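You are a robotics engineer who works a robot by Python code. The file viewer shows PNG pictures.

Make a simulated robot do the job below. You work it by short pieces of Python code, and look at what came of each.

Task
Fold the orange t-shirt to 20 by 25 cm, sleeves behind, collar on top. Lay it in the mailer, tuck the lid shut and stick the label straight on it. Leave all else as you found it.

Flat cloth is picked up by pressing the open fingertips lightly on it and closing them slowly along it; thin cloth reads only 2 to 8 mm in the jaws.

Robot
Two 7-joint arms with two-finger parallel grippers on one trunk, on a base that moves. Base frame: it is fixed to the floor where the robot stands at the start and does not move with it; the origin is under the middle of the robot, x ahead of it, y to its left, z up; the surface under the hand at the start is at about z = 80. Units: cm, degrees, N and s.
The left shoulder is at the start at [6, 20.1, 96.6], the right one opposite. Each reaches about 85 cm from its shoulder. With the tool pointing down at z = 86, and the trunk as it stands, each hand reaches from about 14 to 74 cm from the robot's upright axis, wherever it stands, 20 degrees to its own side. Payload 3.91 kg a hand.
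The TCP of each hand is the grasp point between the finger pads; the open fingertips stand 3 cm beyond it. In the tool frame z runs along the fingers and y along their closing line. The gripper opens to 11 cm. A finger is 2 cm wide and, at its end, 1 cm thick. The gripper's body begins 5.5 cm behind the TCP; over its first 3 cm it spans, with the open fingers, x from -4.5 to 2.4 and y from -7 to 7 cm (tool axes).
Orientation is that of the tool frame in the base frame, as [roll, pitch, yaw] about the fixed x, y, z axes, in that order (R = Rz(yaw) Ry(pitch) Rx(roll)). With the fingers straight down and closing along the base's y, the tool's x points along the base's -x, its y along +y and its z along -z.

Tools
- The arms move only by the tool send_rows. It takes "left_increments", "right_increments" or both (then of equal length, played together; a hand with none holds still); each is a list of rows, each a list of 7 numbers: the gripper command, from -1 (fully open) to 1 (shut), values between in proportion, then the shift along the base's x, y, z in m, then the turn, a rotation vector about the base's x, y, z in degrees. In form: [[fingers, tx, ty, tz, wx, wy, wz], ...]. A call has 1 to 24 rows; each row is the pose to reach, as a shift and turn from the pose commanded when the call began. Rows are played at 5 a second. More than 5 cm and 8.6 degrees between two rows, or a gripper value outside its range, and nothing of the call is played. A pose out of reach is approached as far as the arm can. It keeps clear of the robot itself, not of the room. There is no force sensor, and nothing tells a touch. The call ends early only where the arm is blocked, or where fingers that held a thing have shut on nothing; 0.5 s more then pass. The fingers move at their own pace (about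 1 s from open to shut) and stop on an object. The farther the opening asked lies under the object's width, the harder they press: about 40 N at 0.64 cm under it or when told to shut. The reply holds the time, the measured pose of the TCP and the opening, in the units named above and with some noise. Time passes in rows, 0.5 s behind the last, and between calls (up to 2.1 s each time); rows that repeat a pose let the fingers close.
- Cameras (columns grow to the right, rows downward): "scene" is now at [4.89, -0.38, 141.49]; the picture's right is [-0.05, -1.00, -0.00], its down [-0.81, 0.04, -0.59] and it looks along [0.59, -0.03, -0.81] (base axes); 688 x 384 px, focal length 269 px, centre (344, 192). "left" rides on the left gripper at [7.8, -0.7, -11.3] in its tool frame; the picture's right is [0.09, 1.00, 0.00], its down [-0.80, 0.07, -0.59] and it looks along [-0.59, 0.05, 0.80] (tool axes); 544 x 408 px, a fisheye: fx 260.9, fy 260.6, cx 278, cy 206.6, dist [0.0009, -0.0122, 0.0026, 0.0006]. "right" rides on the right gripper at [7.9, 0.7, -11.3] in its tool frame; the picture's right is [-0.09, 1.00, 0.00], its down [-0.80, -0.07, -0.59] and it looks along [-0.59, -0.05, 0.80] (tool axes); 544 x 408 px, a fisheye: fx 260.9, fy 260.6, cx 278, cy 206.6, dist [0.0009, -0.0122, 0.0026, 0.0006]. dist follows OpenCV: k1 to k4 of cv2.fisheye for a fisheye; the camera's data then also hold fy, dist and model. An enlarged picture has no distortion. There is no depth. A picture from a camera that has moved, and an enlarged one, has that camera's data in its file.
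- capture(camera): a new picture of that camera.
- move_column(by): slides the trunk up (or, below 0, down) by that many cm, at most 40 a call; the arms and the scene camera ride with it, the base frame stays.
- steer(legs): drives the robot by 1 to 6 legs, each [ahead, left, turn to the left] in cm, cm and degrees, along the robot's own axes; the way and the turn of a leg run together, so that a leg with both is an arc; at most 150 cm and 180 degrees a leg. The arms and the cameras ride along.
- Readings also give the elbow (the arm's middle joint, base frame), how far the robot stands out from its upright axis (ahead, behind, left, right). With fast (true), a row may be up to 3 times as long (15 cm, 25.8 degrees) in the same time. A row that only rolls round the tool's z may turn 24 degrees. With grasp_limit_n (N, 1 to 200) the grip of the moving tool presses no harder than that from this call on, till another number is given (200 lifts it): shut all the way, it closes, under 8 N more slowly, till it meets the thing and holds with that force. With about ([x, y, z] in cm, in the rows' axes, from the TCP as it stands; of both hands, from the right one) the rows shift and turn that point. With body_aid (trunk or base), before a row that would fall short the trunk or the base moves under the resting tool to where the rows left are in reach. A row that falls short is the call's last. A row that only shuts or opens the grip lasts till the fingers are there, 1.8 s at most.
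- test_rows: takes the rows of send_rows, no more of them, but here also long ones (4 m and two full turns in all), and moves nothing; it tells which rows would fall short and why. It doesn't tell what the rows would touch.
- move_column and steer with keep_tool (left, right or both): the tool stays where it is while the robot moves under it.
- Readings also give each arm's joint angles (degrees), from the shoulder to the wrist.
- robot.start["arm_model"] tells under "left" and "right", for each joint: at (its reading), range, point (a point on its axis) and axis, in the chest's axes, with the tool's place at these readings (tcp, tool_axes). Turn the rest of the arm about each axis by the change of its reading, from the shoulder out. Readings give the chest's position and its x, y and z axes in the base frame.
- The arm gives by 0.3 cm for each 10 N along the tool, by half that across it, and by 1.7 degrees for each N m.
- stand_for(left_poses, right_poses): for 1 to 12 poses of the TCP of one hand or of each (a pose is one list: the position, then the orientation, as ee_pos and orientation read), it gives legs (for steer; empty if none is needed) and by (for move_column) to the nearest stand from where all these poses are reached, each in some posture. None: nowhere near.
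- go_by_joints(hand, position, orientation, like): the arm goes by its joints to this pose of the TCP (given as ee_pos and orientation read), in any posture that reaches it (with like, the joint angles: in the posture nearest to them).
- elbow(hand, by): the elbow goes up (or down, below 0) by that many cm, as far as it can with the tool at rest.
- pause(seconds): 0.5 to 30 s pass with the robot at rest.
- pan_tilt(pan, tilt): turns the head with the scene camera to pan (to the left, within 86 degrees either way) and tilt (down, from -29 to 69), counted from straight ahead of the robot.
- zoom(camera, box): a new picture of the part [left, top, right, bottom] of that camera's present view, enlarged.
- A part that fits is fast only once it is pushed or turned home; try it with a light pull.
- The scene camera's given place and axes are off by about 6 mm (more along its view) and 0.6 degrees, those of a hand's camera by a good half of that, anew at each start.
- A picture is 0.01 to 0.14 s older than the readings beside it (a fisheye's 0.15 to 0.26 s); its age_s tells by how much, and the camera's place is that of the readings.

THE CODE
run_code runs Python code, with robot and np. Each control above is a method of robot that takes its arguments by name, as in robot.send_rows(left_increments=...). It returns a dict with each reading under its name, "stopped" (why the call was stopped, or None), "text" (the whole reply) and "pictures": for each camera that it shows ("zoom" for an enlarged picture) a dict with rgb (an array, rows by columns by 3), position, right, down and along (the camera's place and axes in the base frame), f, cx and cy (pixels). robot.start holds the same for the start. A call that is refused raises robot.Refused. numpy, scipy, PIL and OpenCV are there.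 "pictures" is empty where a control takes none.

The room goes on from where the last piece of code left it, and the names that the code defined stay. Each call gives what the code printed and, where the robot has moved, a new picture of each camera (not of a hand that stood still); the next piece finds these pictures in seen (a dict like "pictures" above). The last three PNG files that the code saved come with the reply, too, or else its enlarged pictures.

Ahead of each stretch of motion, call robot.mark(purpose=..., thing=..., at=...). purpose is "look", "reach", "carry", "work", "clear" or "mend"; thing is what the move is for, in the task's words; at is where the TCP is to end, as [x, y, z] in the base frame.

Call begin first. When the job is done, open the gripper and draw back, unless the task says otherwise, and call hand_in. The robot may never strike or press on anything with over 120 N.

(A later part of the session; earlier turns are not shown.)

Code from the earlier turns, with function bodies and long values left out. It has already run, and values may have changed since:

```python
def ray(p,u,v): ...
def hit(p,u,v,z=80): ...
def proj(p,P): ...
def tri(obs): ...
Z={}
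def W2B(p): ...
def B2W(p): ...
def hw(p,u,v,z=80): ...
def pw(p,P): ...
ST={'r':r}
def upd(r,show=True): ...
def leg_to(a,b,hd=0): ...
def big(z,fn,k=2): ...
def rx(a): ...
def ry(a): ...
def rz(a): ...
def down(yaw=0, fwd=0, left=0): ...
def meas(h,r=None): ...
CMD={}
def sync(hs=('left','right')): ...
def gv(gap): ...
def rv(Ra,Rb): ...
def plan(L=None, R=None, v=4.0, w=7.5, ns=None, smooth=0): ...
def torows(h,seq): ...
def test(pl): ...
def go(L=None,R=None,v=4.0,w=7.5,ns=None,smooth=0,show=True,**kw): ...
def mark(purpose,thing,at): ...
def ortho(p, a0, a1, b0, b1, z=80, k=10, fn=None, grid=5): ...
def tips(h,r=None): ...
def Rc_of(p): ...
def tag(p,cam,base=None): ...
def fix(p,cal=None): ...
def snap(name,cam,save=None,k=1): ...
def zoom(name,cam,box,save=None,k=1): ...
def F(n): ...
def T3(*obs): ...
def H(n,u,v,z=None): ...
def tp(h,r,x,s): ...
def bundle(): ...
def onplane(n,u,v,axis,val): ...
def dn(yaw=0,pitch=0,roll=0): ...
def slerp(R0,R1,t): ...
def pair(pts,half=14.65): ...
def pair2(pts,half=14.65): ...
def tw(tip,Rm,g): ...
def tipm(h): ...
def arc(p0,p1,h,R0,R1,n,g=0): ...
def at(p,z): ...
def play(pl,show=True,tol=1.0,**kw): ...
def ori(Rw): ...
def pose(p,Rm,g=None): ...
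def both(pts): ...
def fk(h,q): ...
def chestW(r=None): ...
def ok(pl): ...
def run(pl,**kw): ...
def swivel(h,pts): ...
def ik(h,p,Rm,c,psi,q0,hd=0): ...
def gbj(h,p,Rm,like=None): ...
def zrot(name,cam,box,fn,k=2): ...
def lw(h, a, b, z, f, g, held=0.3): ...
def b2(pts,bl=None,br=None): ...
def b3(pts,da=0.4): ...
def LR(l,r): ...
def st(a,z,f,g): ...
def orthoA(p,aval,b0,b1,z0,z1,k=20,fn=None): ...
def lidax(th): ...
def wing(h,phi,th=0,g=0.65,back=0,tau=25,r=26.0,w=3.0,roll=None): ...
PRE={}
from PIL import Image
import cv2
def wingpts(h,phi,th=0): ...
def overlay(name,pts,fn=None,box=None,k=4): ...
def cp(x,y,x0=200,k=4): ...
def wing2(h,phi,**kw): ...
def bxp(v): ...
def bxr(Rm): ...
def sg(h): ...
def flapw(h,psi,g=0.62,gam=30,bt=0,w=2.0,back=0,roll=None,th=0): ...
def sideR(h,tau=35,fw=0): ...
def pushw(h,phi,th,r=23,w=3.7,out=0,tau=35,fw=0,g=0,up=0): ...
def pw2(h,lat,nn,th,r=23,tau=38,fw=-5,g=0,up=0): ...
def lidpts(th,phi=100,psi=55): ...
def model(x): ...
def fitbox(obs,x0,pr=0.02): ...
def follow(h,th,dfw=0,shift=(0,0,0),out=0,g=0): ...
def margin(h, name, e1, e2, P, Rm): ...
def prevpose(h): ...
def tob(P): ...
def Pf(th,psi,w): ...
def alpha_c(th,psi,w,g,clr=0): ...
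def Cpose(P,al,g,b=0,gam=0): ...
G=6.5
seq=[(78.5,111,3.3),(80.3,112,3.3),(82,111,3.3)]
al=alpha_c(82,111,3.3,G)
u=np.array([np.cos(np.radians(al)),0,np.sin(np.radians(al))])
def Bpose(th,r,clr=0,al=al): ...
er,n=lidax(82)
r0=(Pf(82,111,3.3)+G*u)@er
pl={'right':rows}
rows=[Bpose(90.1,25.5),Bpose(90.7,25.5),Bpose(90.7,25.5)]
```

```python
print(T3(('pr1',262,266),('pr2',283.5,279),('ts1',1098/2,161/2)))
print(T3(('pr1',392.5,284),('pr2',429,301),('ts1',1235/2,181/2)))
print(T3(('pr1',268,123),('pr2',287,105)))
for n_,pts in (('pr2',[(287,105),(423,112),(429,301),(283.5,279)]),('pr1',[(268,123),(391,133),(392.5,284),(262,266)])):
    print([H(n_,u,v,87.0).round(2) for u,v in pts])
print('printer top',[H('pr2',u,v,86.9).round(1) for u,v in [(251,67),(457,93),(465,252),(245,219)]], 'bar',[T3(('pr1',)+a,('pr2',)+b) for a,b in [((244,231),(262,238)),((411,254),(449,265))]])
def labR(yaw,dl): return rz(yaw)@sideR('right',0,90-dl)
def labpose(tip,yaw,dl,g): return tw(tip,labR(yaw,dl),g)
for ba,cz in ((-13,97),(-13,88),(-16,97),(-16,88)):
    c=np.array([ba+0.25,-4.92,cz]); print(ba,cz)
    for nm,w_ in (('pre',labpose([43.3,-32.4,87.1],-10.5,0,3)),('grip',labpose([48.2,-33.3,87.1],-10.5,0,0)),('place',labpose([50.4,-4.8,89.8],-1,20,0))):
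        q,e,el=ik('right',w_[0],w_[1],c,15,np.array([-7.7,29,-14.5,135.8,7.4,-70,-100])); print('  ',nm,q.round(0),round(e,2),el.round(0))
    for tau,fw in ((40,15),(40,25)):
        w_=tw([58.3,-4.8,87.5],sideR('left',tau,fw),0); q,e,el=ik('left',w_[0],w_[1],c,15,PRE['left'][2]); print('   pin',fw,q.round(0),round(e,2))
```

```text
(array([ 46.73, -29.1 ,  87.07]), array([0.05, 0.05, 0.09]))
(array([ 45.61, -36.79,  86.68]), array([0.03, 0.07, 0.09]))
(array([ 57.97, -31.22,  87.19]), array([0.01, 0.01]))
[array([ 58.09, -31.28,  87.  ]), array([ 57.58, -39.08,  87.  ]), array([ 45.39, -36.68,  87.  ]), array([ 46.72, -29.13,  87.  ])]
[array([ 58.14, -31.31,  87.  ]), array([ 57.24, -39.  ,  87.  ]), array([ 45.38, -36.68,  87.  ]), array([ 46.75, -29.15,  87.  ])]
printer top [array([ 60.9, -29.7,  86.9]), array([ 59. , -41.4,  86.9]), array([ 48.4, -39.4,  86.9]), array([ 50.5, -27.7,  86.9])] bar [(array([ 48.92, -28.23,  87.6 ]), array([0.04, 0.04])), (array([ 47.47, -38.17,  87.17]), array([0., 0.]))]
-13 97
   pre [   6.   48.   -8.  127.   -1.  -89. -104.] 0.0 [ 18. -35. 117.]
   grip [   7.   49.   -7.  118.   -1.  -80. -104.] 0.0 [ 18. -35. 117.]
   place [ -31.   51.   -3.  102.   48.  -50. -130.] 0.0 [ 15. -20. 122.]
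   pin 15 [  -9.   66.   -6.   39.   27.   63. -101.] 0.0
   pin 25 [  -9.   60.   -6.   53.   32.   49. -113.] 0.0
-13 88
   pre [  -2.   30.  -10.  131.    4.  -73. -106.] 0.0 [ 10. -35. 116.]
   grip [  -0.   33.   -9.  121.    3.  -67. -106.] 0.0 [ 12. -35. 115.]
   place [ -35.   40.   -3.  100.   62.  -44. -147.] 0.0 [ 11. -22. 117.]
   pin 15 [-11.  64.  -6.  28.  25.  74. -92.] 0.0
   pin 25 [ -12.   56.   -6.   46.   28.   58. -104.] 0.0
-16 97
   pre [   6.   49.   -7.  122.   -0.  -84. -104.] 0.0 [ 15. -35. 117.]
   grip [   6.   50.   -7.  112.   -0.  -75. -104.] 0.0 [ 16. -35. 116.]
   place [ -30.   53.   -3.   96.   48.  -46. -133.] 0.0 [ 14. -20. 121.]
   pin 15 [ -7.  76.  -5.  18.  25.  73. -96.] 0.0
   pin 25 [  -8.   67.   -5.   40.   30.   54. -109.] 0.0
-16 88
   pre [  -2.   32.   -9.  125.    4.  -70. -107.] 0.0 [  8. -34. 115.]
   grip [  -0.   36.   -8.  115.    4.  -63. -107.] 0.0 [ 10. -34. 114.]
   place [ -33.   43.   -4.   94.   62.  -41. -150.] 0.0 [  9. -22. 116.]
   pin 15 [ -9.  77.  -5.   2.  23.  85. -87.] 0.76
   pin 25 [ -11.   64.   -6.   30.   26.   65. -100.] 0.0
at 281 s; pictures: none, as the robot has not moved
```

```python
pR,RR=CMD['right']
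Lp=[tw(bxp([2.2,0.5,1.5]),bxr(sideR('left',19,11)),0),tw([74,5,95],bxr(sideR('left',40,25)),0)]
Rp=[(pR+[-0.3,0,3],RR,G),(pR+[-0.5,-6,7],RR,3.0)]
pl=plan(L=Lp,R=Rp)
mark('clear','mailer (lid is tucked)',Rp[-1][0])
run(pl)
mark('reach','label',labpose([43.3,-32.4,87.1],-10.5,0,3)[0])
upd(robot.steer(legs=[leg_to(-13.0,-5.2,0)])); sync()
zoom('cs1','scene',[260,70,480,200],'a.png',2)
```

```text
TEST n 5 : every row is in reach
MSG ["left joints allow a turn about the tool's z of: [80.0, -300.0]", "right joints allow a turn about the tool's z of: [190.0, -160.0]"]
t 282.9 stopped None
  left W [73.07  6.99 97.02] ori [148.5, 35.6, 74.1] gap 0.0 q [4.8, 48.7, 11.2, 55.5, 15.5, 57.2, -108.8] elb [ 36.02  24.91 117.4 ]
  right W [ 39.41 -10.64  94.91] ori [-157.7, -0.1, -86.2] gap 2.97 q [-30.9, 11.2, 13.6, 124.8, -44.1, 50.4, -18.4] elb [ 16.6  -33.27 129.5 ]
  base W [ 4.84 -5.27] hd 0.1 chest z 97.14
  err left [ 0.02  0.05 -0.06] [-0.02 -0.14  0.04]
  err right [ 0.   -0.02 -0.02] [-0.1   0.05  0.12]
t 284.7 stopped None
  left W [55.42  6.89 97.09] ori [148.6, 35.5, 74.2] gap 0.0 q [4.6, 48.7, 11.1, 55.5, 15.4, 57.2, -108.5] elb [ 18.46  24.86 117.4 ]
  right W [ 21.74 -10.62  94.93] ori [-157.6, -0.2, -86.2] gap 2.97 q [-31.0, 11.3, 13.6, 124.8, -44.2, 50.5, -18.2] elb [ -1.05 -33.22 129.5 ]
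  base W [-12.73  -4.67] hd 0.1 chest z 97.14
at 285 s; pictures: scene, right, left, a.png
```

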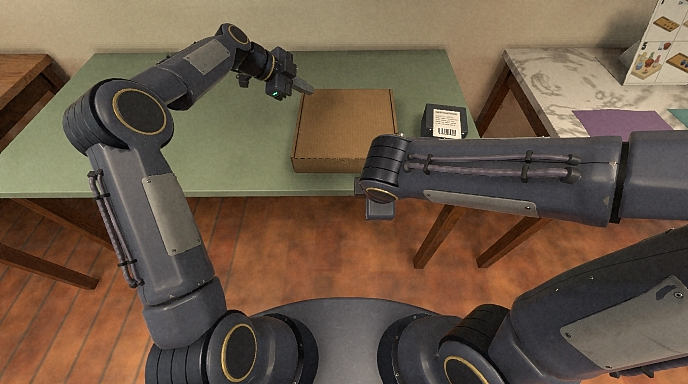

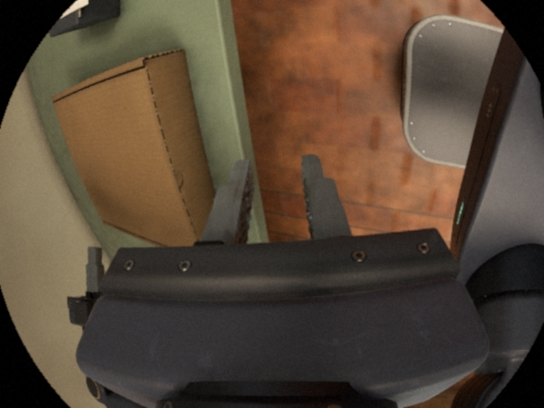

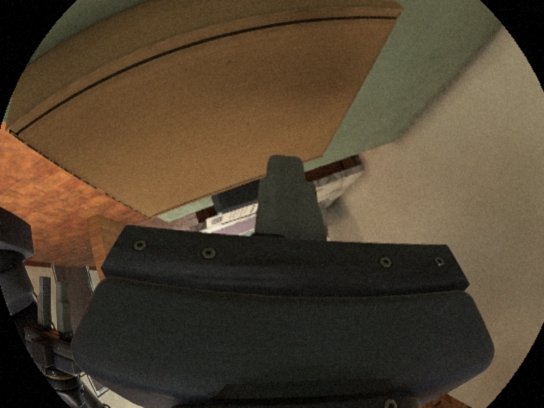

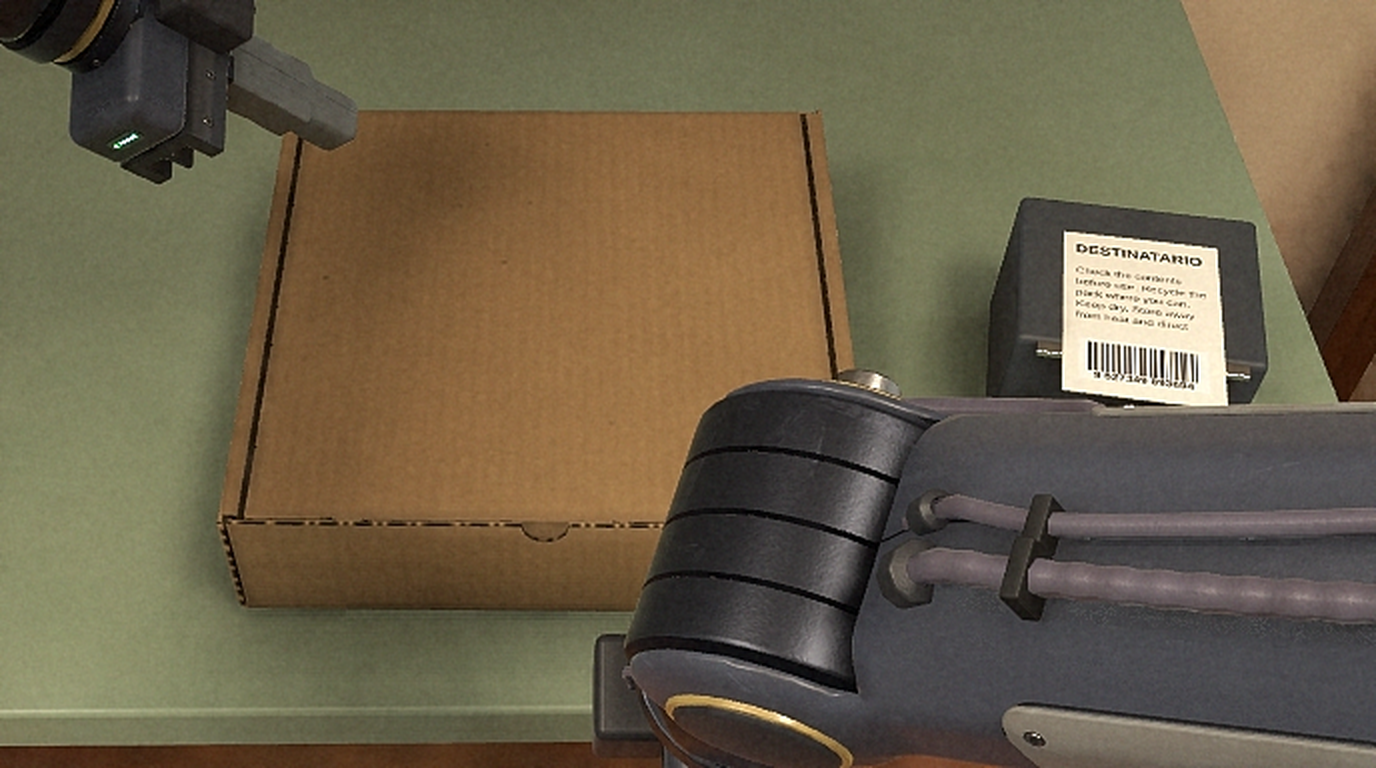

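```python
cW=chestW()[0]
wp=labpose([41.5,-32.05,88.0],-10.5,0,3)
qR,e,el=ik('right',wp[0],wp[1],cW,15,np.array([6,48,-8,127,-1,-89,-104.])); print(qR.round(0),e,el)
q0=np.array(ST['r']['right_joint angles'])
for s in np.linspace(0,1,11):
    P,Rq,pts=fk('right',q0+(qR-q0)*s); P=P+cW; T=P+3*Rq[:,2]
    body=[P+Rq@[x_,y_,-5.5] for x_ in (-4.5,2.4) for y_ in (-5.7,5.7)]
    print(round(s,1),'tip',T.round(1),'low body',min(body,key=lambda v:v[2]).round(1),'cam',(P+Rq@[7.9,.7,-11.3]).round(1),'wrist',(P-26*Rq[:,2]).round(1))
print(T3(('pr2',283.5,279),('cs1',1062/2,390/2)),T3(('pr2',287,105),('cs1',1064/2,232/2)),T3(('pr2',423,123),('cs1',1218/2,248/2)))
```

```text
[   6.   46.   -8.  131.   -1.  -91. -104.] 4.720122661303154e-12 [ 17.55 -35.34 118.26]
0.0 tip [ 22.7 -10.7  92.3] low body [14.3 -6.1 97.9] cam [ 16.5 -18.5 105.2] wrist [ 11.6 -10.5 119.1]
0.1 tip [23.9 -7.7 89.7] low body [ 15.8 -11.6  95.2] cam [ 19.  -17.9 101.5] wrist [ 14.  -12.6 116.5]
0.2 tip [25.7 -5.3 88.1] low body [ 17.8 -10.5  92.8] cam [ 21.3 -17.5  98.1] wrist [ 15.8 -14.9 113.6]
0.3 tip [28.2 -3.9 87.3] low body [20.2 -9.9 90.7] cam [ 23.6 -17.5  95.1] wrist [ 17.  -17.3 110.5]
0.4 tip [31.4 -3.8 87.1] low body [ 23.  -10.   88.8] cam [ 25.7 -18.1  92.7] wrist [ 17.5 -19.4 107.2]
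0.5 tip [34.9 -5.4 87. ] low body [ 26.1 -11.1  87.1] cam [ 27.8 -19.6  90.7] wrist [ 17.5 -21.4 103.8]
0.6 tip [38.4 -8.6 87.1] low body [ 29.1 -13.4  85.6] cam [ 29.3 -22.1  89.2] wrist [ 17.  -23.  100.5]
0.7 tip [ 41.1 -13.3  87.1] low body [ 31.7 -16.9  84.3] cam [ 30.2 -25.5  88.1] wrist [ 16.2 -24.3  97.2]
0.8 tip [ 42.7 -19.2  87.2] low body [ 33.4 -21.7  83.2] cam [ 30.  -29.4  87.4] wrist [ 15.2 -25.3  94. ]
0.9 tip [ 42.9 -25.6  87.5] low body [ 33.8 -27.1  82.5] cam [ 28.6 -33.5  87.1] wrist [ 14.1 -26.1  91. ]
1.0 tip [ 41.5 -32.   88. ] low body [ 32.7 -32.9  82.3] cam [ 26.  -37.2  87.3] wrist [ 13.  -26.8  88. ]
(array([ 46.56, -29.03,  87.31]), array([0., 0.])) (array([ 57.92, -31.2 ,  87.26]), array([0.01, 0.01])) (array([ 56.67, -38.81,  87.22]), array([0.01, 0.01]))
at 285 s; pictures: none, as the robot has not moved
```

```python
for tip,dl in (([38,-31.4,96],20),([36,-31,97],25),([39,-31.6,99],20)):
    wp=labpose(tip,-10.5,dl,3)
    qR,e,el=ik('right',wp[0],wp[1],cW,15,np.array([6,48,-8,127,-1,-89,-104.])); print(tip,dl,qR.round(0),round(e,2),el.round(0))
    for s in np.linspace(0.2,1,9):
        P,Rq,pts=fk('right',q0+(qR-q0)*s); P=P+cW; T=P+3*Rq[:,2]
        low=min([T+Rq@[x_,y_,0] for x_ in (-1,1) for y_ in (-2.5,2.5)],key=lambda v:v[2])
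        print('  ',round(s,1),'tip',T.round(1),'low',low[2].round(1))
```

```text
[38, -31.4, 96] 20 [ -28.   11.  -30.  137.   20.  -41. -116.] 0.0 [ -1. -33. 129.]
   0.2 tip [23.4 -8.  90.3] low 89.2
   0.3 tip [24.9 -7.3 90.3] low 89.0
   0.4 tip [27.  -7.4 90.8] low 89.2
   0.5 tip [29.6 -8.5 91.5] low 89.7
   0.6 tip [ 32.4 -10.9  92.4] low 90.4
   0.7 tip [ 35.  -14.4  93.4] low 91.2
   0.8 tip [ 37.1 -19.2  94.3] low 92.0
   0.9 tip [ 38.2 -25.   95.2] low 92.8
   1.0 tip [ 38.  -31.4  96. ] low 93.7
[36, -31, 97] 25 [ -66.    7.  -66.  137.   32.  -31. -126.] 0.0 [ -5. -33. 130.]
   0.2 tip [22.7 -8.5 90.6] low 89.5
   0.3 tip [23.9 -7.8 90.7] low 89.5
   0.4 tip [25.8 -7.8 91.3] low 89.8
   0.5 tip [28.2 -8.9 92.3] low 90.5
   0.6 tip [ 30.8 -11.1  93.4] low 91.5
   0.7 tip [ 33.3 -14.5  94.6] low 92.4
   0.8 tip [ 35.3 -19.1  95.6] low 93.4
   0.9 tip [ 36.3 -24.7  96.5] low 94.2
   1.0 tip [ 36. -31.  97.] low 94.7
[39, -31.6, 99] 20 [ -46.    9.  -47.  133.   26.  -34. -122.] 0.0 [ -3. -33. 130.]
   0.2 tip [23.5 -8.2 90.9] low 89.8
   0.3 tip [25.1 -7.5 91.2] low 89.9
   0.4 tip [27.3 -7.6 92. ] low 90.4
   0.5 tip [30.  -8.7 93. ] low 91.2
   0.6 tip [ 32.9 -11.   94.3] low 92.3
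   0.7 tip [ 35.7 -14.6  95.7] low 93.4
   0.8 tip [ 37.9 -19.3  96.9] low 94.6
   0.9 tip [ 39.1 -25.1  98.1] low 95.7
   1.0 tip [ 39.  -31.6  99. ] low 96.7
at 285 s; pictures: none, as the robot has not moved
```

```python
wp=labpose([38.6,-31.5,95.3],-10.5,17,3)
qR,e,el=ik('right',wp[0],wp[1],cW,20,np.array([-10,15,-15,137,10,-50,-110.])); print(qR.round(0),e,el)
lows=[]
for s in np.linspace(0,1,21):
    P,Rq,pts=fk('right',q0+(qR-q0)*s); P=P+cW; T=P+3*Rq[:,2]; lows.append(T.round(1))
print(np.array(lows)[::2])
assert min(T[2] for T in lows if T[0]>33)>90.5
mark('reach','label',labpose([48.2,-33.3,87.2],-10.5,0,3)[0])
gbj('right',wp[0],wp[1],like=qR)
pl=plan(R=[labpose([41.5,-32.05,90.2],-10.5,6,3),labpose([44.3,-32.55,87.3],-10.5,0.5,2.6)])
run(pl)
zoom('lr1','right',[170,40,390,260],'a.png',2)
zoom('lsn','scene',[400,85,490,165],'b.png',1)
```

```text
[  -1.   14.   -2.  137.   18.  -50. -119.] 9.823454534930952e-14 [  1.38 -36.17 128.02]
[[ 22.7 -10.7  92.3]
 [ 22.8  -8.9  90.9]
 [ 23.6  -7.3  90.3]
 [ 25.1  -6.3  90.4]
 [ 27.4  -6.3  91. ]
 [ 30.2  -7.4  91.8]
 [ 33.1  -9.9  92.7]
 [ 35.9 -13.7  93.6]
 [ 38.  -18.8  94.3]
 [ 39.  -24.8  94.9]
 [ 38.6 -31.5  95.3]]
MSG []
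t 288.1 stopped None
  left W [55.45  6.87 97.06] ori [148.6, 35.5, 74.2] gap 0.0 q [4.6, 48.7, 11.1, 55.5, 15.4, 57.2, -108.5] elb [ 18.46  24.86 117.4 ]
  right W [ 35.81 -30.9   96.15] ori [-106.9, 0.0, -96.1] gap 2.97 q [-2.3, 13.7, -3.8, 137.5, 18.1, -49.8, -118.1] elb [  1.24 -36.   128.1 ]
  base W [-12.73  -4.67] hd 0.1 chest z 97.17
TEST n 4 : every row is in reach
MSG ["right joints allow a turn about the tool's z of: [360.0, -160.0]"]
t 289.5 stopped None
  left W [55.43  6.87 97.09] ori [148.6, 35.5, 74.2] gap 0.0 q [4.7, 48.6, 11.1, 55.7, 15.4, 57.1, -108.6] elb [ 18.36  24.86 117.5 ]
  right W [ 41.32 -32.    87.37] ori [-90.8, 0.0, -96.1] gap 2.55 q [7.7, 46.7, -5.8, 126.3, -1.3, -86.0, -105.3] elb [ 17.69 -36.06 117.8 ]
  base W [-12.74  -4.67] hd 0.1 chest z 97.17
  err right [-0.03 -0.    0.04] [ 0.05  0.29 -0.  ]
at 290 s; pictures: scene, right, a.png, b.png
```

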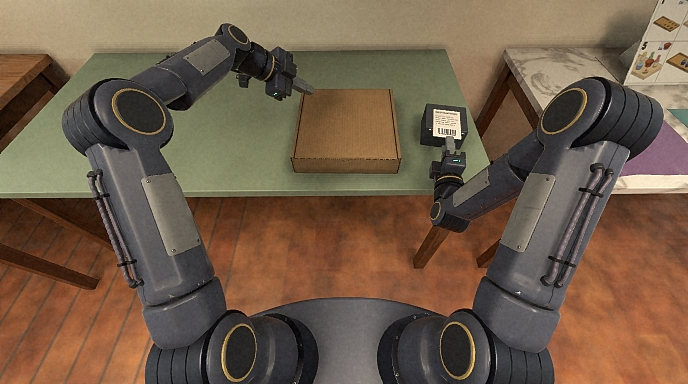

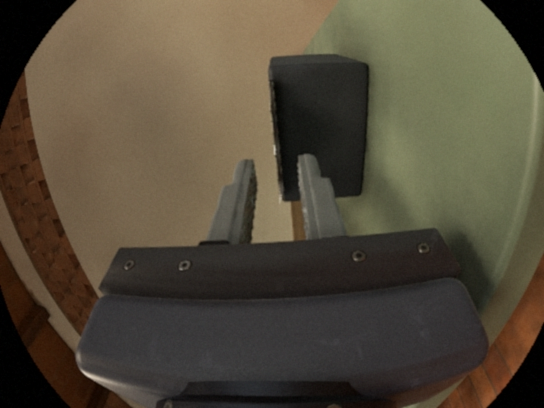

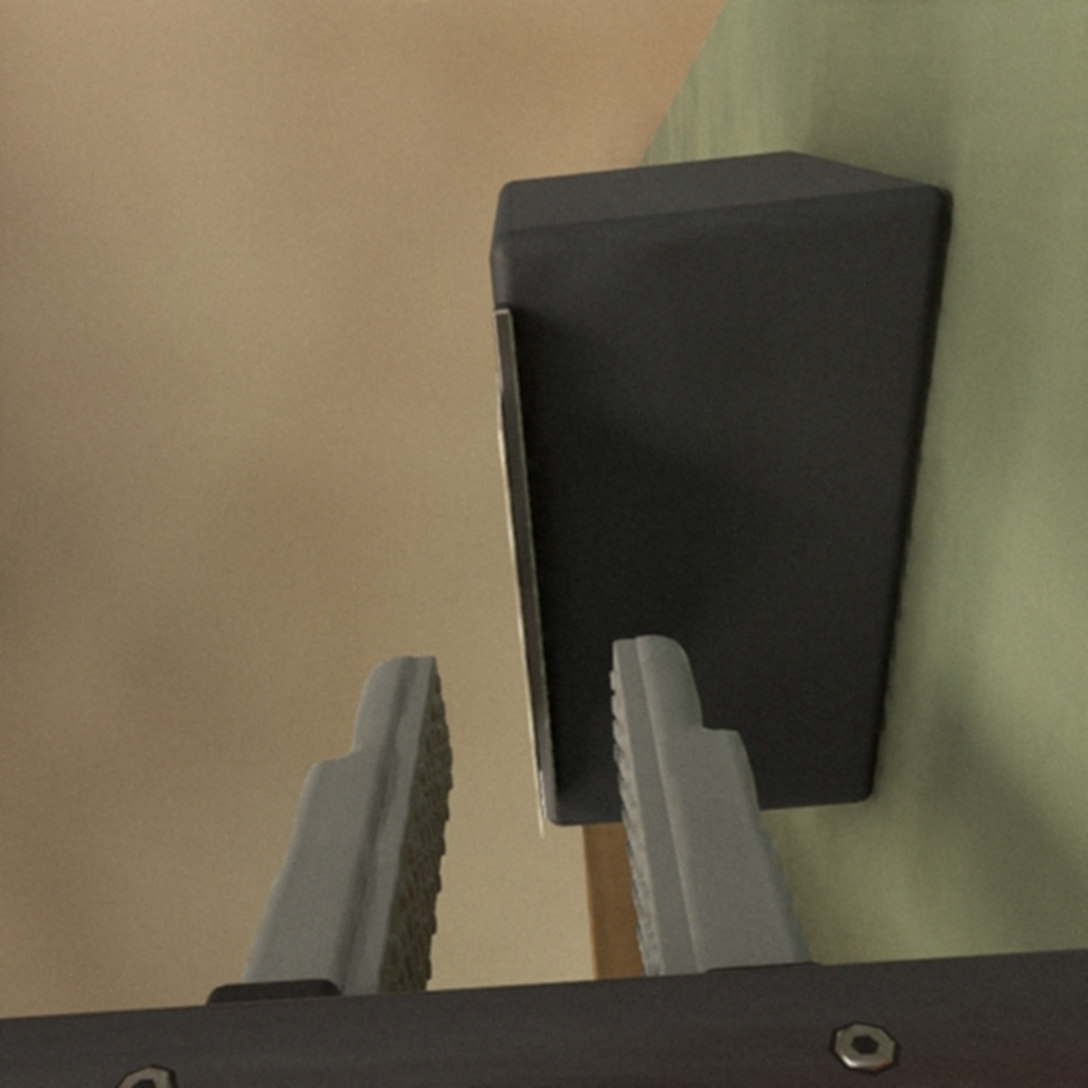

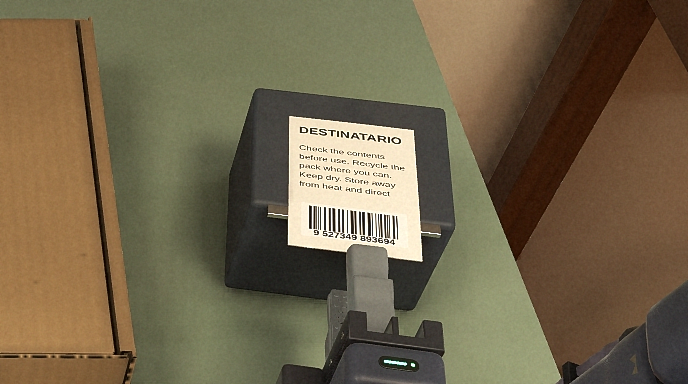

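```python
print('FL',T3(('lr1',541/2,836/2),('lsn',288,245)))
print('bar R',T3(('lr1',498/2,311/2),('lsn',441,235)))
FLp=T3(('lr1',541/2,836/2),('lsn',288,245))[0]
zl=FLp[2]
C4=[H('lsn',u,v,zl) for u,v in [(288,245),(422.5,260),(414.5,128),(289,115)]]
print([c.round(2) for c in C4])
print('bar',[H('lsn',u,v,zl-0.1).round(2) for u,v in [(267,216),(441,236)]])
print('cam z',B2W(F('lr1')['position']))
ax=(C4[3]+C4[2]-C4[0]-C4[1]); print('yaw',np.degrees(np.arctan2(ax[1],ax[0])),'len',np.linalg.norm(ax)/2,'w',np.linalg.norm(C4[0]-C4[1]))
im=overlay('lr1',C4,'a.png',[200,130,330,440],4)
```

```text
FL (array([ 46.51, -29.05,  87.42]), array([0.05, 0.05]))
bar R (array([ 47.23, -38.04,  87.38]), array([0.04, 0.04]))
[array([ 46.46, -29.  ,  87.42]), array([ 45.2 , -36.5 ,  87.42]), array([ 56.57, -38.72,  87.42]), array([ 57.87, -31.13,  87.42])]
bar [array([ 48.96, -28.24,  87.32]), array([ 47.23, -38.1 ,  87.32])]
cam z [ 28.99 -37.55  86.9 ]
yaw -10.801548329811533 len 11.59603065048407 w 7.604114519127908
at 290 s; pictures: a.png
```

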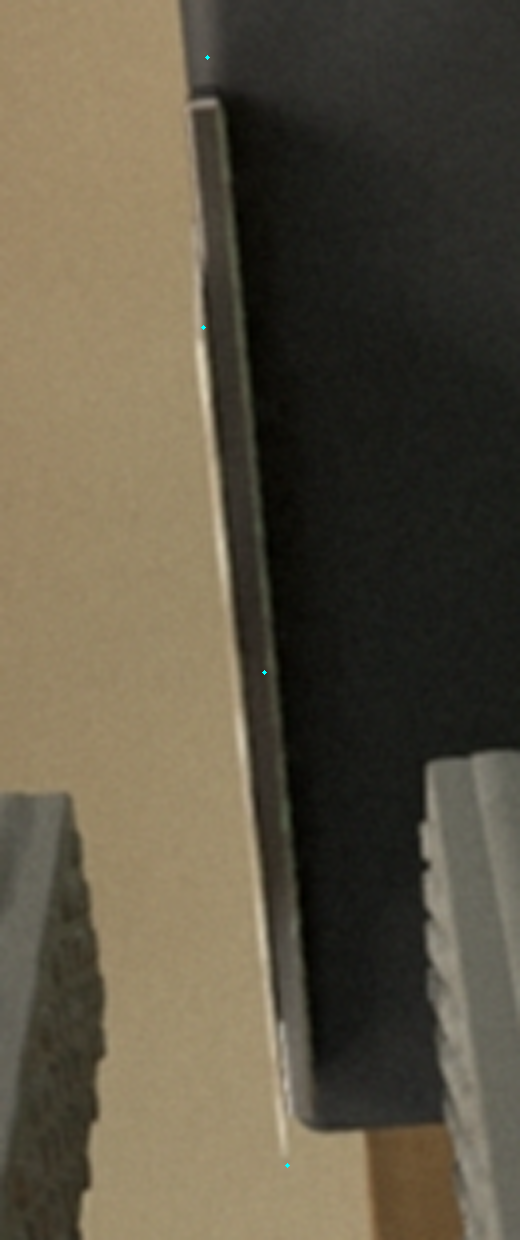

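```python
LY=-10.7; lax=rz(LY)@np.array([1.,0,0]); LF=np.array([45.83,-32.75,87.44])
tipG=LF+1.8*lax
mark('reach','label',labpose(tipG,LY,0,0)[0])
pl={'right':[labpose(LF+0.3*lax,LY,0,2.0),labpose(LF+1.4*lax,LY,0,1.6),labpose(tipG,LY,0,1.3),labpose(tipG,LY,0,0),labpose(tipG,LY,0,0),labpose(tipG,LY,0,0)]}
run(pl,grasp_limit_n=25)
zoom('lr2','right',[170,40,390,260]); zoom('lsn2','scene',[400,85,490,165])
mark('work','label (peel it off the dispenser)',labpose(tipG+[0,0,1.0],LY,0,0)[0])
pl={'right':[labpose(tipG+0.05*lax+[0,0,0.4],LY,0,0),labpose(tipG+0.15*lax+[0,0,1.0],LY,1.5,0)]}
run(pl)
zoom('lr3','right',[170,40,390,260]); zoom('lsn3','scene',[400,85,490,165])
Image.fromarray(np.hstack([Z['lr2']['rgb'],Z['lr3']['rgb']])).save('a.png')
Image.fromarray(np.hstack([Z['lsn2']['rgb'],Z['lsn3']['rgb']])).save('b.png')
```

```text
TEST n 6 : every row is in reach
MSG ["right joints allow a turn about the tool's z of: [360.0, -160.0]"]
t 296.0 stopped None
  left W [55.45  6.87 97.06] ori [148.6, 35.5, 74.2] gap 0.0 q [4.7, 48.6, 11.1, 55.7, 15.4, 57.2, -108.6] elb [ 18.36  24.86 117.5 ]
  right W [ 44.62 -32.61  87.47] ori [-90.0, 0.1, -96.1] gap 0.04 q [7.5, 47.8, -6.1, 119.8, -1.4, -81.3, -104.9] elb [ 18.11 -35.79 117.4 ]
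  base W [-12.73  -4.67] hd 0.1 chest z 97.17
  err right [-0.03 -0.08  0.03] [ 0.1  -0.02  0.2 ]
TEST n 2 : every row is in reach
MSG ["right joints allow a turn about the tool's z of: [360.0, -170.0]"]
t 296.9 stopped None
  left W [55.46  6.87 97.05] ori [148.6, 35.5, 74.2] gap 0.0 q [4.6, 48.6, 11.1, 55.6, 15.4, 57.2, -108.6] elb [ 18.46  24.86 117.5 ]
  right W [ 44.78 -32.59  88.52] ori [-91.6, -0.2, -96.1] gap 0.04 q [6.6, 44.9, -6.0, 120.4, -0.2, -77.4, -105.6] elb [ 17.01 -35.71 118.7 ]
  base W [-12.73  -4.67] hd 0.1 chest z 97.16
  err right [-0.02 -0.04  0.  ] [-0.18  0.14  0.2 ]
at 297 s; pictures: scene, right, a.png, b.png
```

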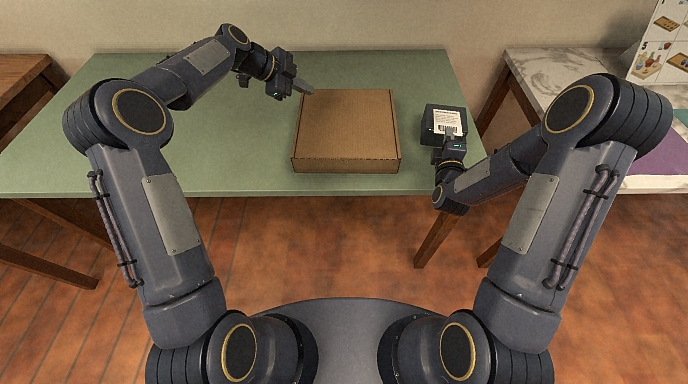

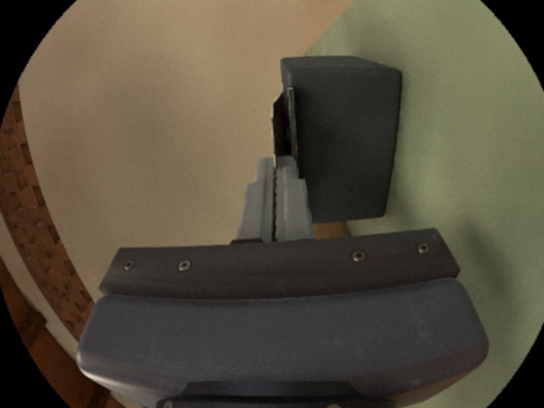

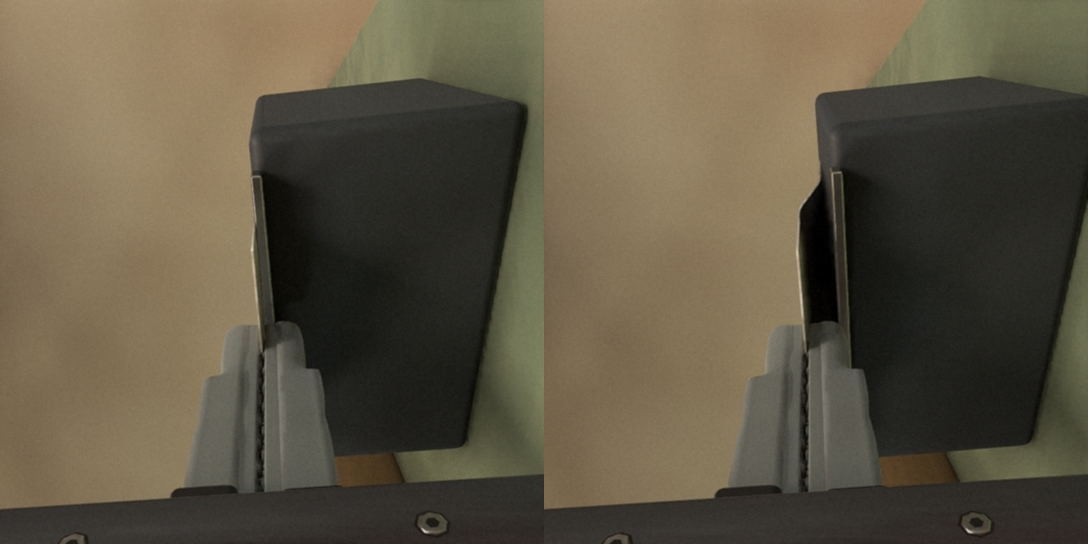

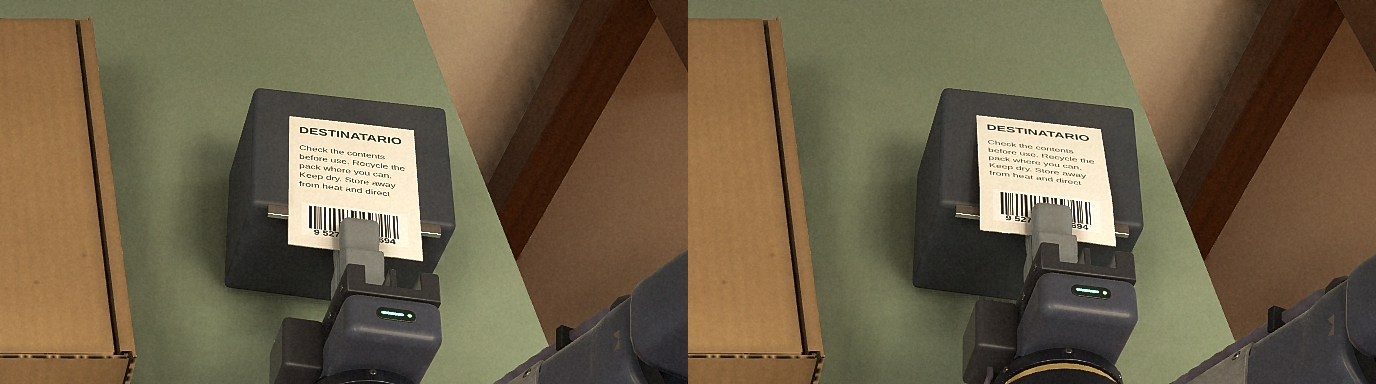

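```python
seq=[(0.55,2.2,8),(1.0,3.5,15),(1.5,5.0,21),(1.9,6.6,25),(2.1,8.2,25)]
pl={'right':[labpose(tipG+f*lax+[0,0,u],LY,d,0) for f,u,d in seq]}
mark('work','label (peel it off the dispenser)',pl['right'][-1][0])
run(pl)
zoom('lr4','right',[170,20,410,260]); zoom('lsn4','scene',[400,75,490,155])
Image.fromarray(np.hstack([Z['lr4']['rgb'],cv2.resize(Z['lsn4']['rgb'],(975,544))])).save('a.png')
```

```text
TEST n 5 : every row is in reach
MSG ["right joints allow a turn about the tool's z of: [360.0, -220.0]"]
t 298.4 stopped None
  left W [55.45  6.87 97.06] ori [148.6, 35.5, 74.2] gap 0.0 q [4.6, 48.6, 11.1, 55.6, 15.4, 57.2, -108.5] elb [ 18.46  24.86 117.5 ]
  right W [ 46.97 -32.97  96.93] ori [-114.9, -0.1, -96.1] gap 0.04 q [-8.2, 22.7, -12.8, 111.9, 29.7, -25.8, -128.4] elb [  6.21 -33.98 127.1 ]
  base W [-12.73  -4.67] hd 0.1 chest z 97.17
  err right [-0.02 -0.    0.02] [-0.12 -0.08  0.2 ]
at 298 s; pictures: scene, right, a.png
```

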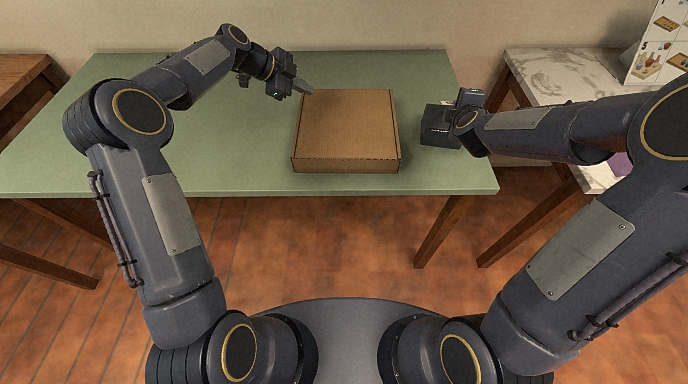

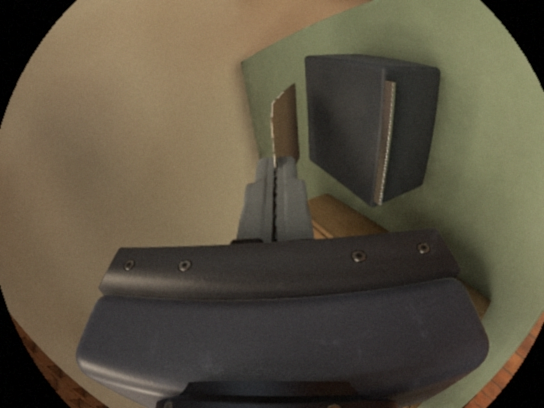

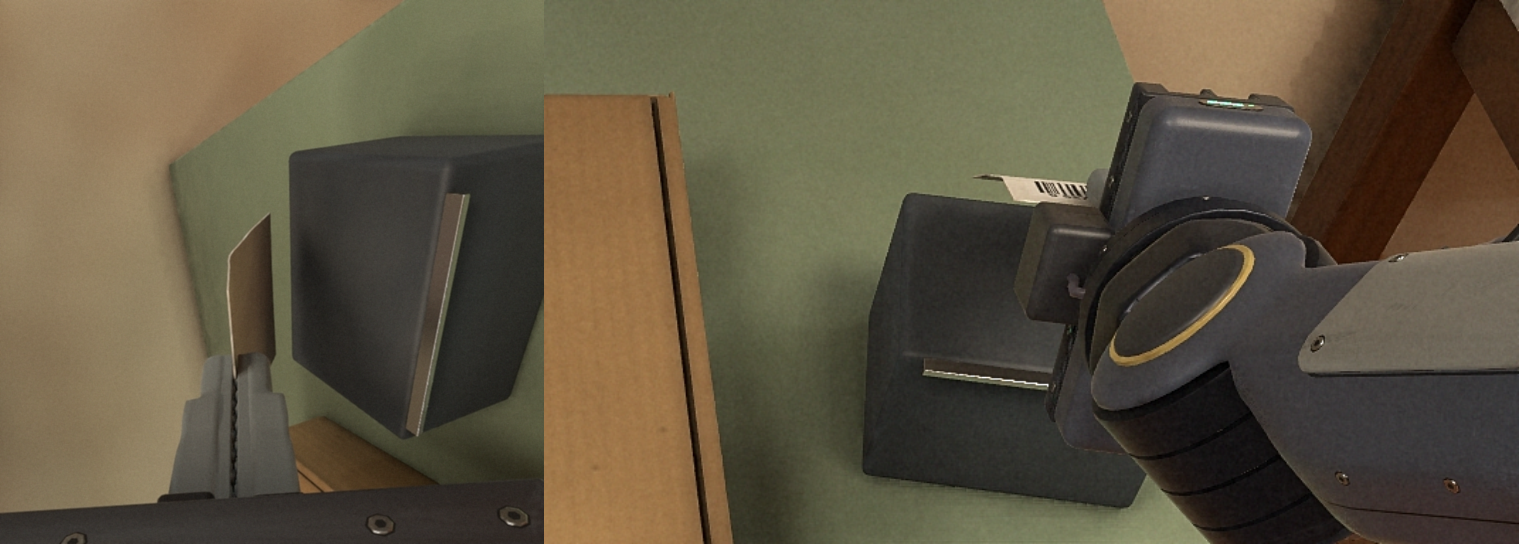

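```python
P,Rm=meas('right')[:2]; tip=P+3*Rm[:,2]
def totool(Q): return Rm.T@(np.array(Q)-tip)
print('far left',totool(T3(('lr4',273,342),('lsn4',(975-544)/1.417,178/1.417))[0]).round(2))
def onx(name,u,v,xv):
    p=F(name); o=B2W(p['position']); Q=H(name,u,v,70.0) if False else onplane(name,u,v,0,60.0); d=Q-o
    t=(xv-(o-tip)@Rm[:,0])/(d@Rm[:,0]); return totool(o+t*d)
print('far right',onx('lr4',271,213,3.8).round(2),'far left',onx('lr4',273,342,-3.8).round(2),'kink',onx('lr4',230,255,3.8).round(2),'near right',onx('lr4',228,290,3.8).round(2))
zoom('cs2','scene',[270,75,420,185],'a.png',2)
ortho(F('cs2'),32,74,-26,16,86.55,22,'o1.png')
```

```text
far left [-3.47  1.85 10.21]
far right [3.8  1.9  8.48] far left [-3.8   1.85 10.96] kink [3.8  0.06 1.63] near right [ 3.8   0.05 -2.06]
at 298 s; pictures: a.png, o1.png
```

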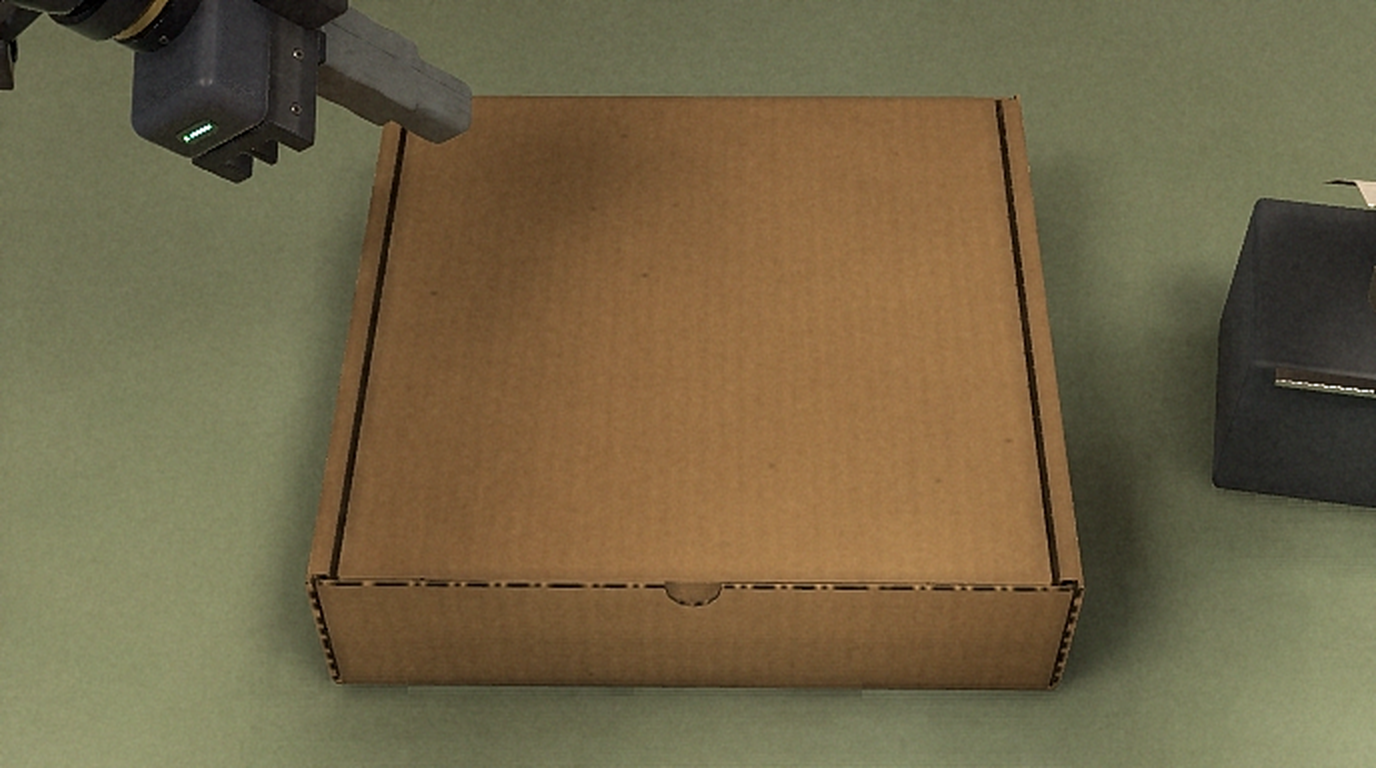

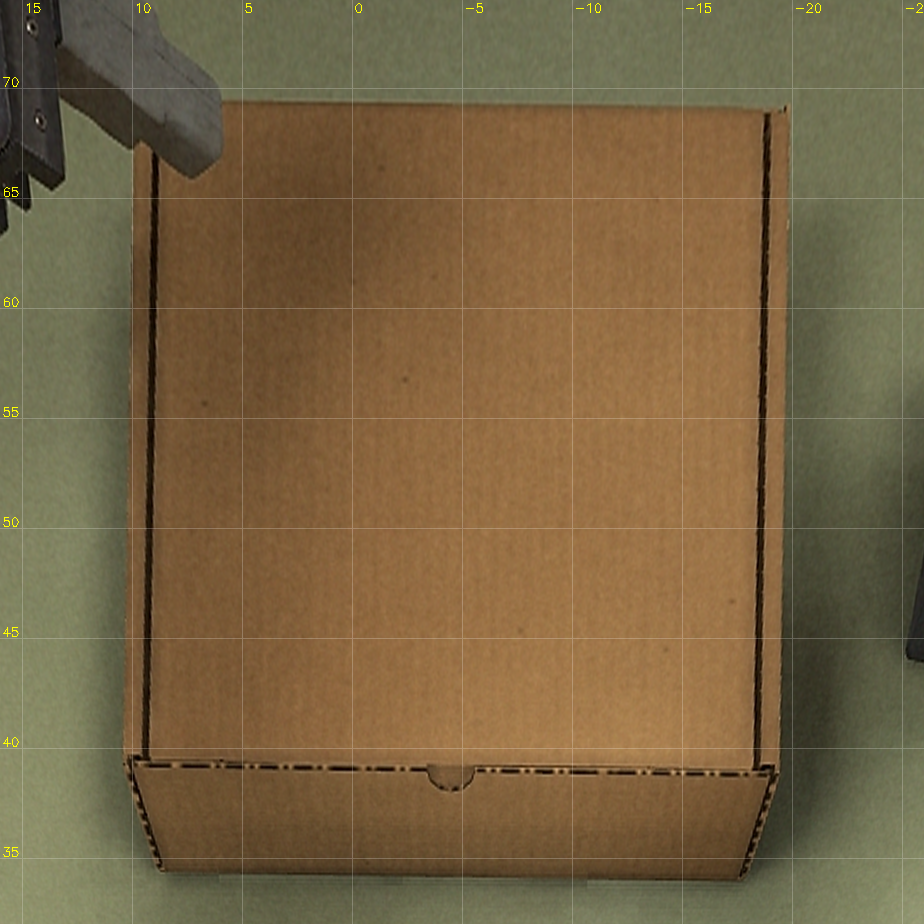

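```python
BY=-0.9; LC=np.array([54.2,-4.7,0]); bax=rz(BY)@np.array([1.,0,0])
def lidz(a): return 86.45+(a-43.5)*0.0098
def on(s,up=0,lat=0):
    P=LC+s*bax+lat*(rz(BY)@[0,1.,0]); P[2]=lidz(P[0])+up; return P
def dab(s,up,lat=0,tau=40,fw=20,g=0):
    Rm=rz(BY)@sideR('left',tau,fw)
    c=min([Rm@np.array([x_,y_,0]) for x_ in (-0.9,0.9) for y_ in (-0.8-g/2,0.8+g/2)],key=lambda v:v[2])
    return tw(on(s,up,lat)-c,Rm,g)
Rp=[labpose([50.3,-27,95.6],-8.5,20,0),labpose([51.2,-12,94.6],-3,19,0),labpose(on(-2.57,6.3),BY,20,0)]
Lp=[dab(3.5,7.5,9,fw=24),dab(4,7,7.5,fw=22),dab(4.5,6,5.5)]
pl=plan(L=Lp,R=Rp,v=3.5)
mark('carry','label',Rp[-1][0])
run(pl)
zoom('hv','scene',[290,70,420,170],'a.png',2)
snap('hvl','left','b.png',2)
```

```text
TEST n 10 : every row is in reach
MSG ["left joints allow a turn about the tool's z of: [80.0, -280.0]", "right joints allow a turn about the tool's z of: [360.0, -190.0]"]
t 301.4 stopped None
  left W [58.63  2.01 95.6 ] ori [154.5, 37.2, 77.3] gap 0.0 q [-1.6, 60.3, 9.0, 37.8, 13.3, 65.6, -100.2] elb [ 22.52  20.23 113.2 ]
  right W [48.76 -4.69 93.94] ori [-110.3, -0.2, -86.7] gap 0.04 q [-32.1, 47.2, -3.0, 100.2, 52.4, -46.7, -136.5] elb [ 14.27 -20.46 123.3 ]
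  base W [-12.73  -4.67] hd 0.1 chest z 97.17
  err left [0.05 0.04 0.02] [-0.06 -0.05 -0.13]
  err right [-0.05 -0.08  0.08] [-0.19  0.3  -0.2 ]
at 301 s; pictures: scene, right, left, a.png, b.png
```

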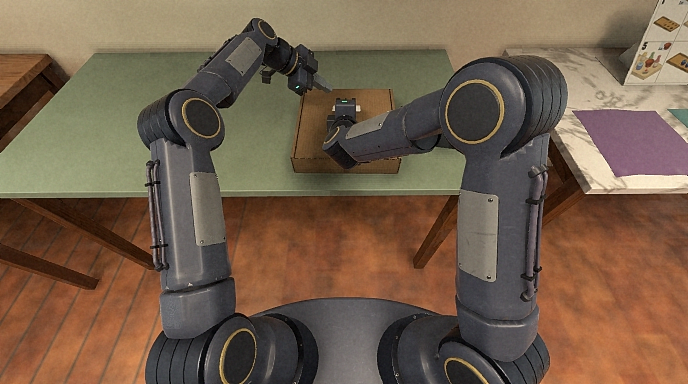

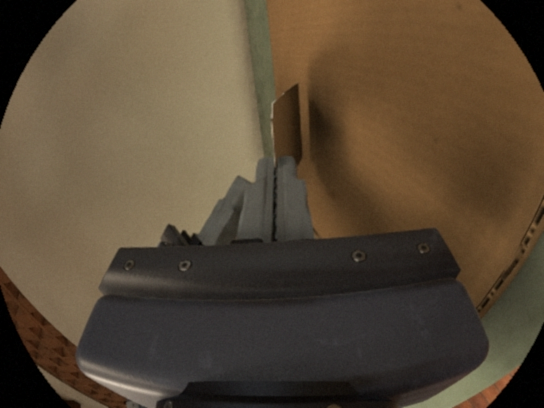

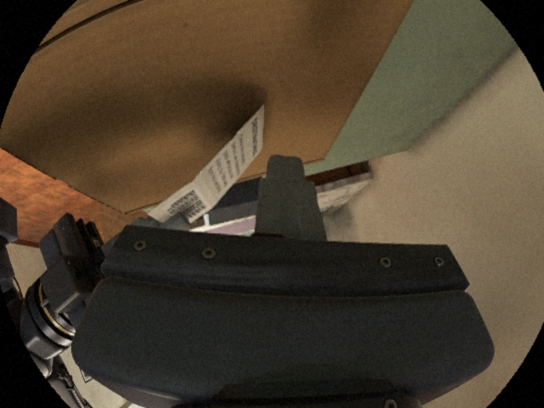

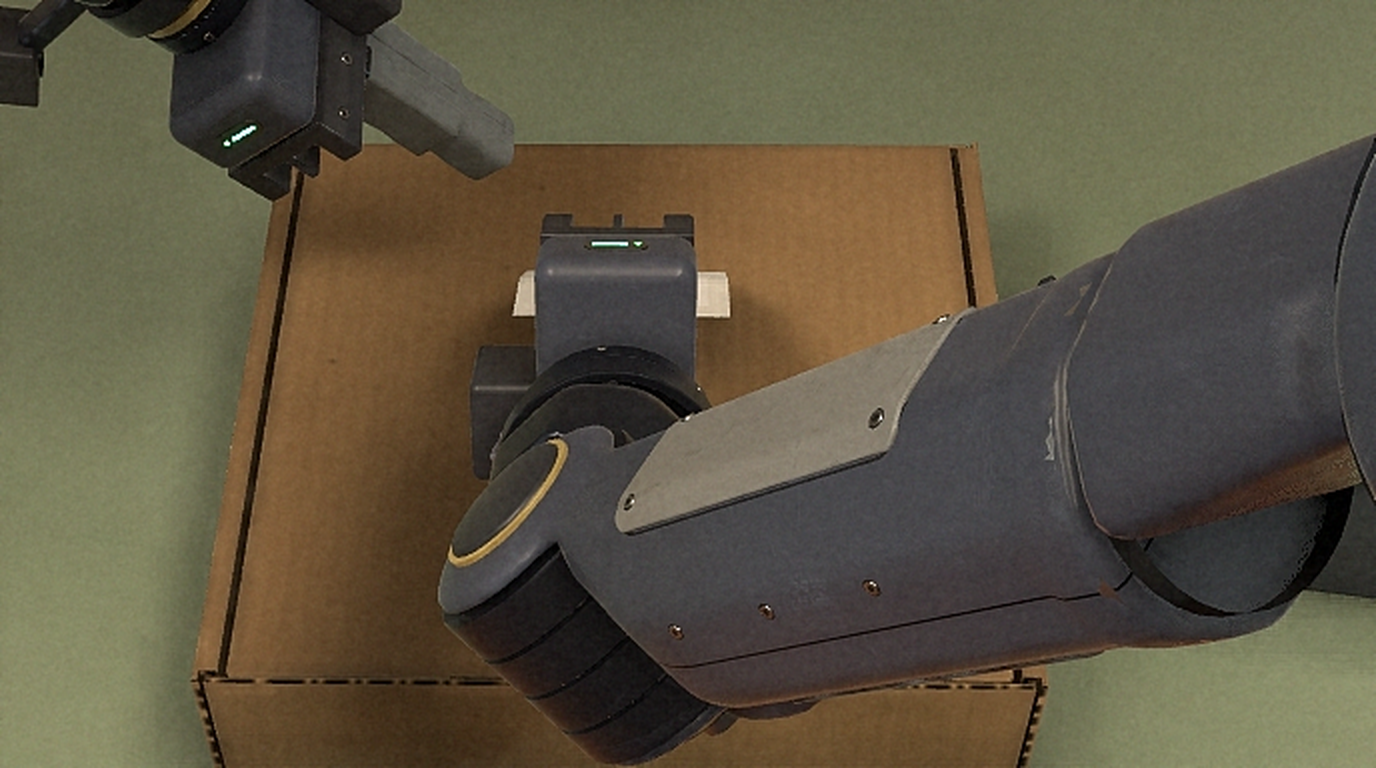

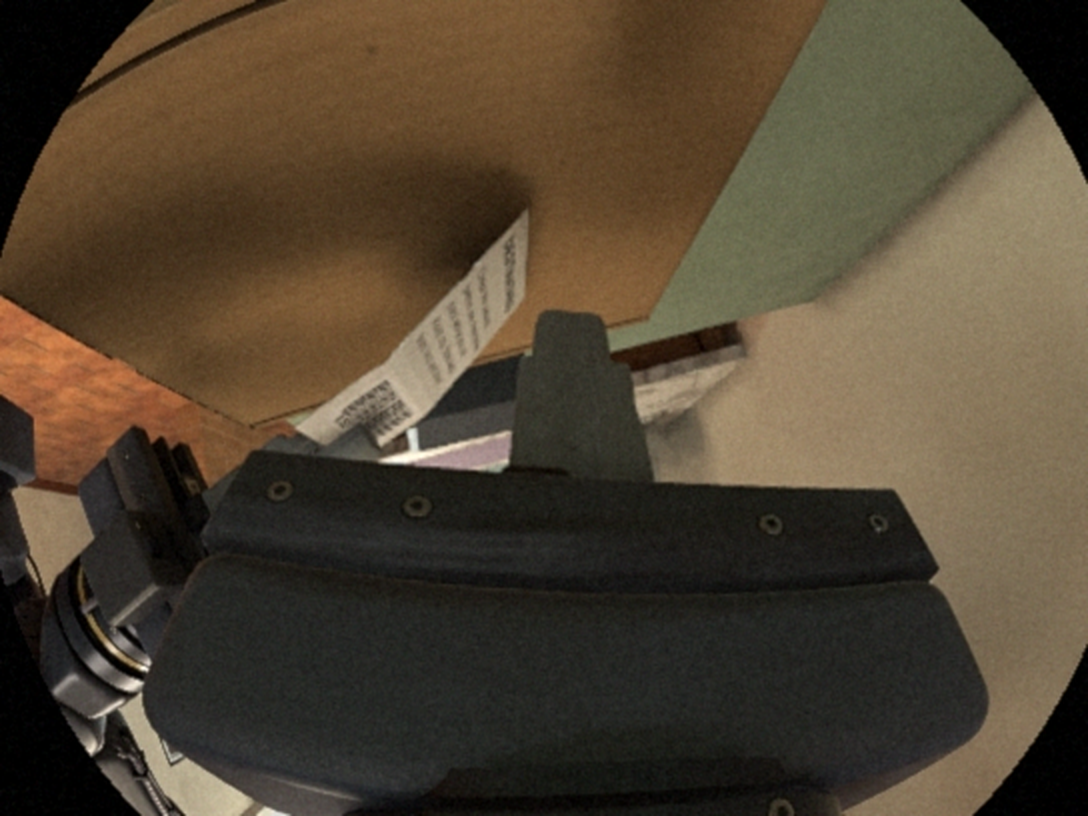

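```python
zoom('hvl2','left',[135,95,285,235]); zoom('hvr2','right',[240,70,340,180])
Image.fromarray(np.hstack([cv2.resize(Z[k]['rgb'],None,fx=1.5,fy=1.5,interpolation=cv2.INTER_CUBIC) for k in ('hvl2','hvr2')])).save('a.png')
snap('hvr','right')
print('far right',T3(('hvl',524/2,298/2),('hvr',298,83.5)))
print('far left',T3(('hvl',528/2,210/2),('hvr',301,161)))
print('near left',T3(('hvl',295/2,427/2),('hv',513/2,316/2)))
print('near right',T3(('hvl',380/2,446/2),('hv',730/2,318/2)))
```

```text
far right (array([59.48, -8.5 , 87.68]), array([0.01, 0.01]))
far left (array([59.59, -0.76, 87.85]), array([0.04, 0.04]))
near left (array([50.03, -0.88, 93.36]), array([0.03, 0.03]))
near right (array([50.84, -8.59, 92.76]), array([0.2, 0.2]))
at 301 s; pictures: a.png
```

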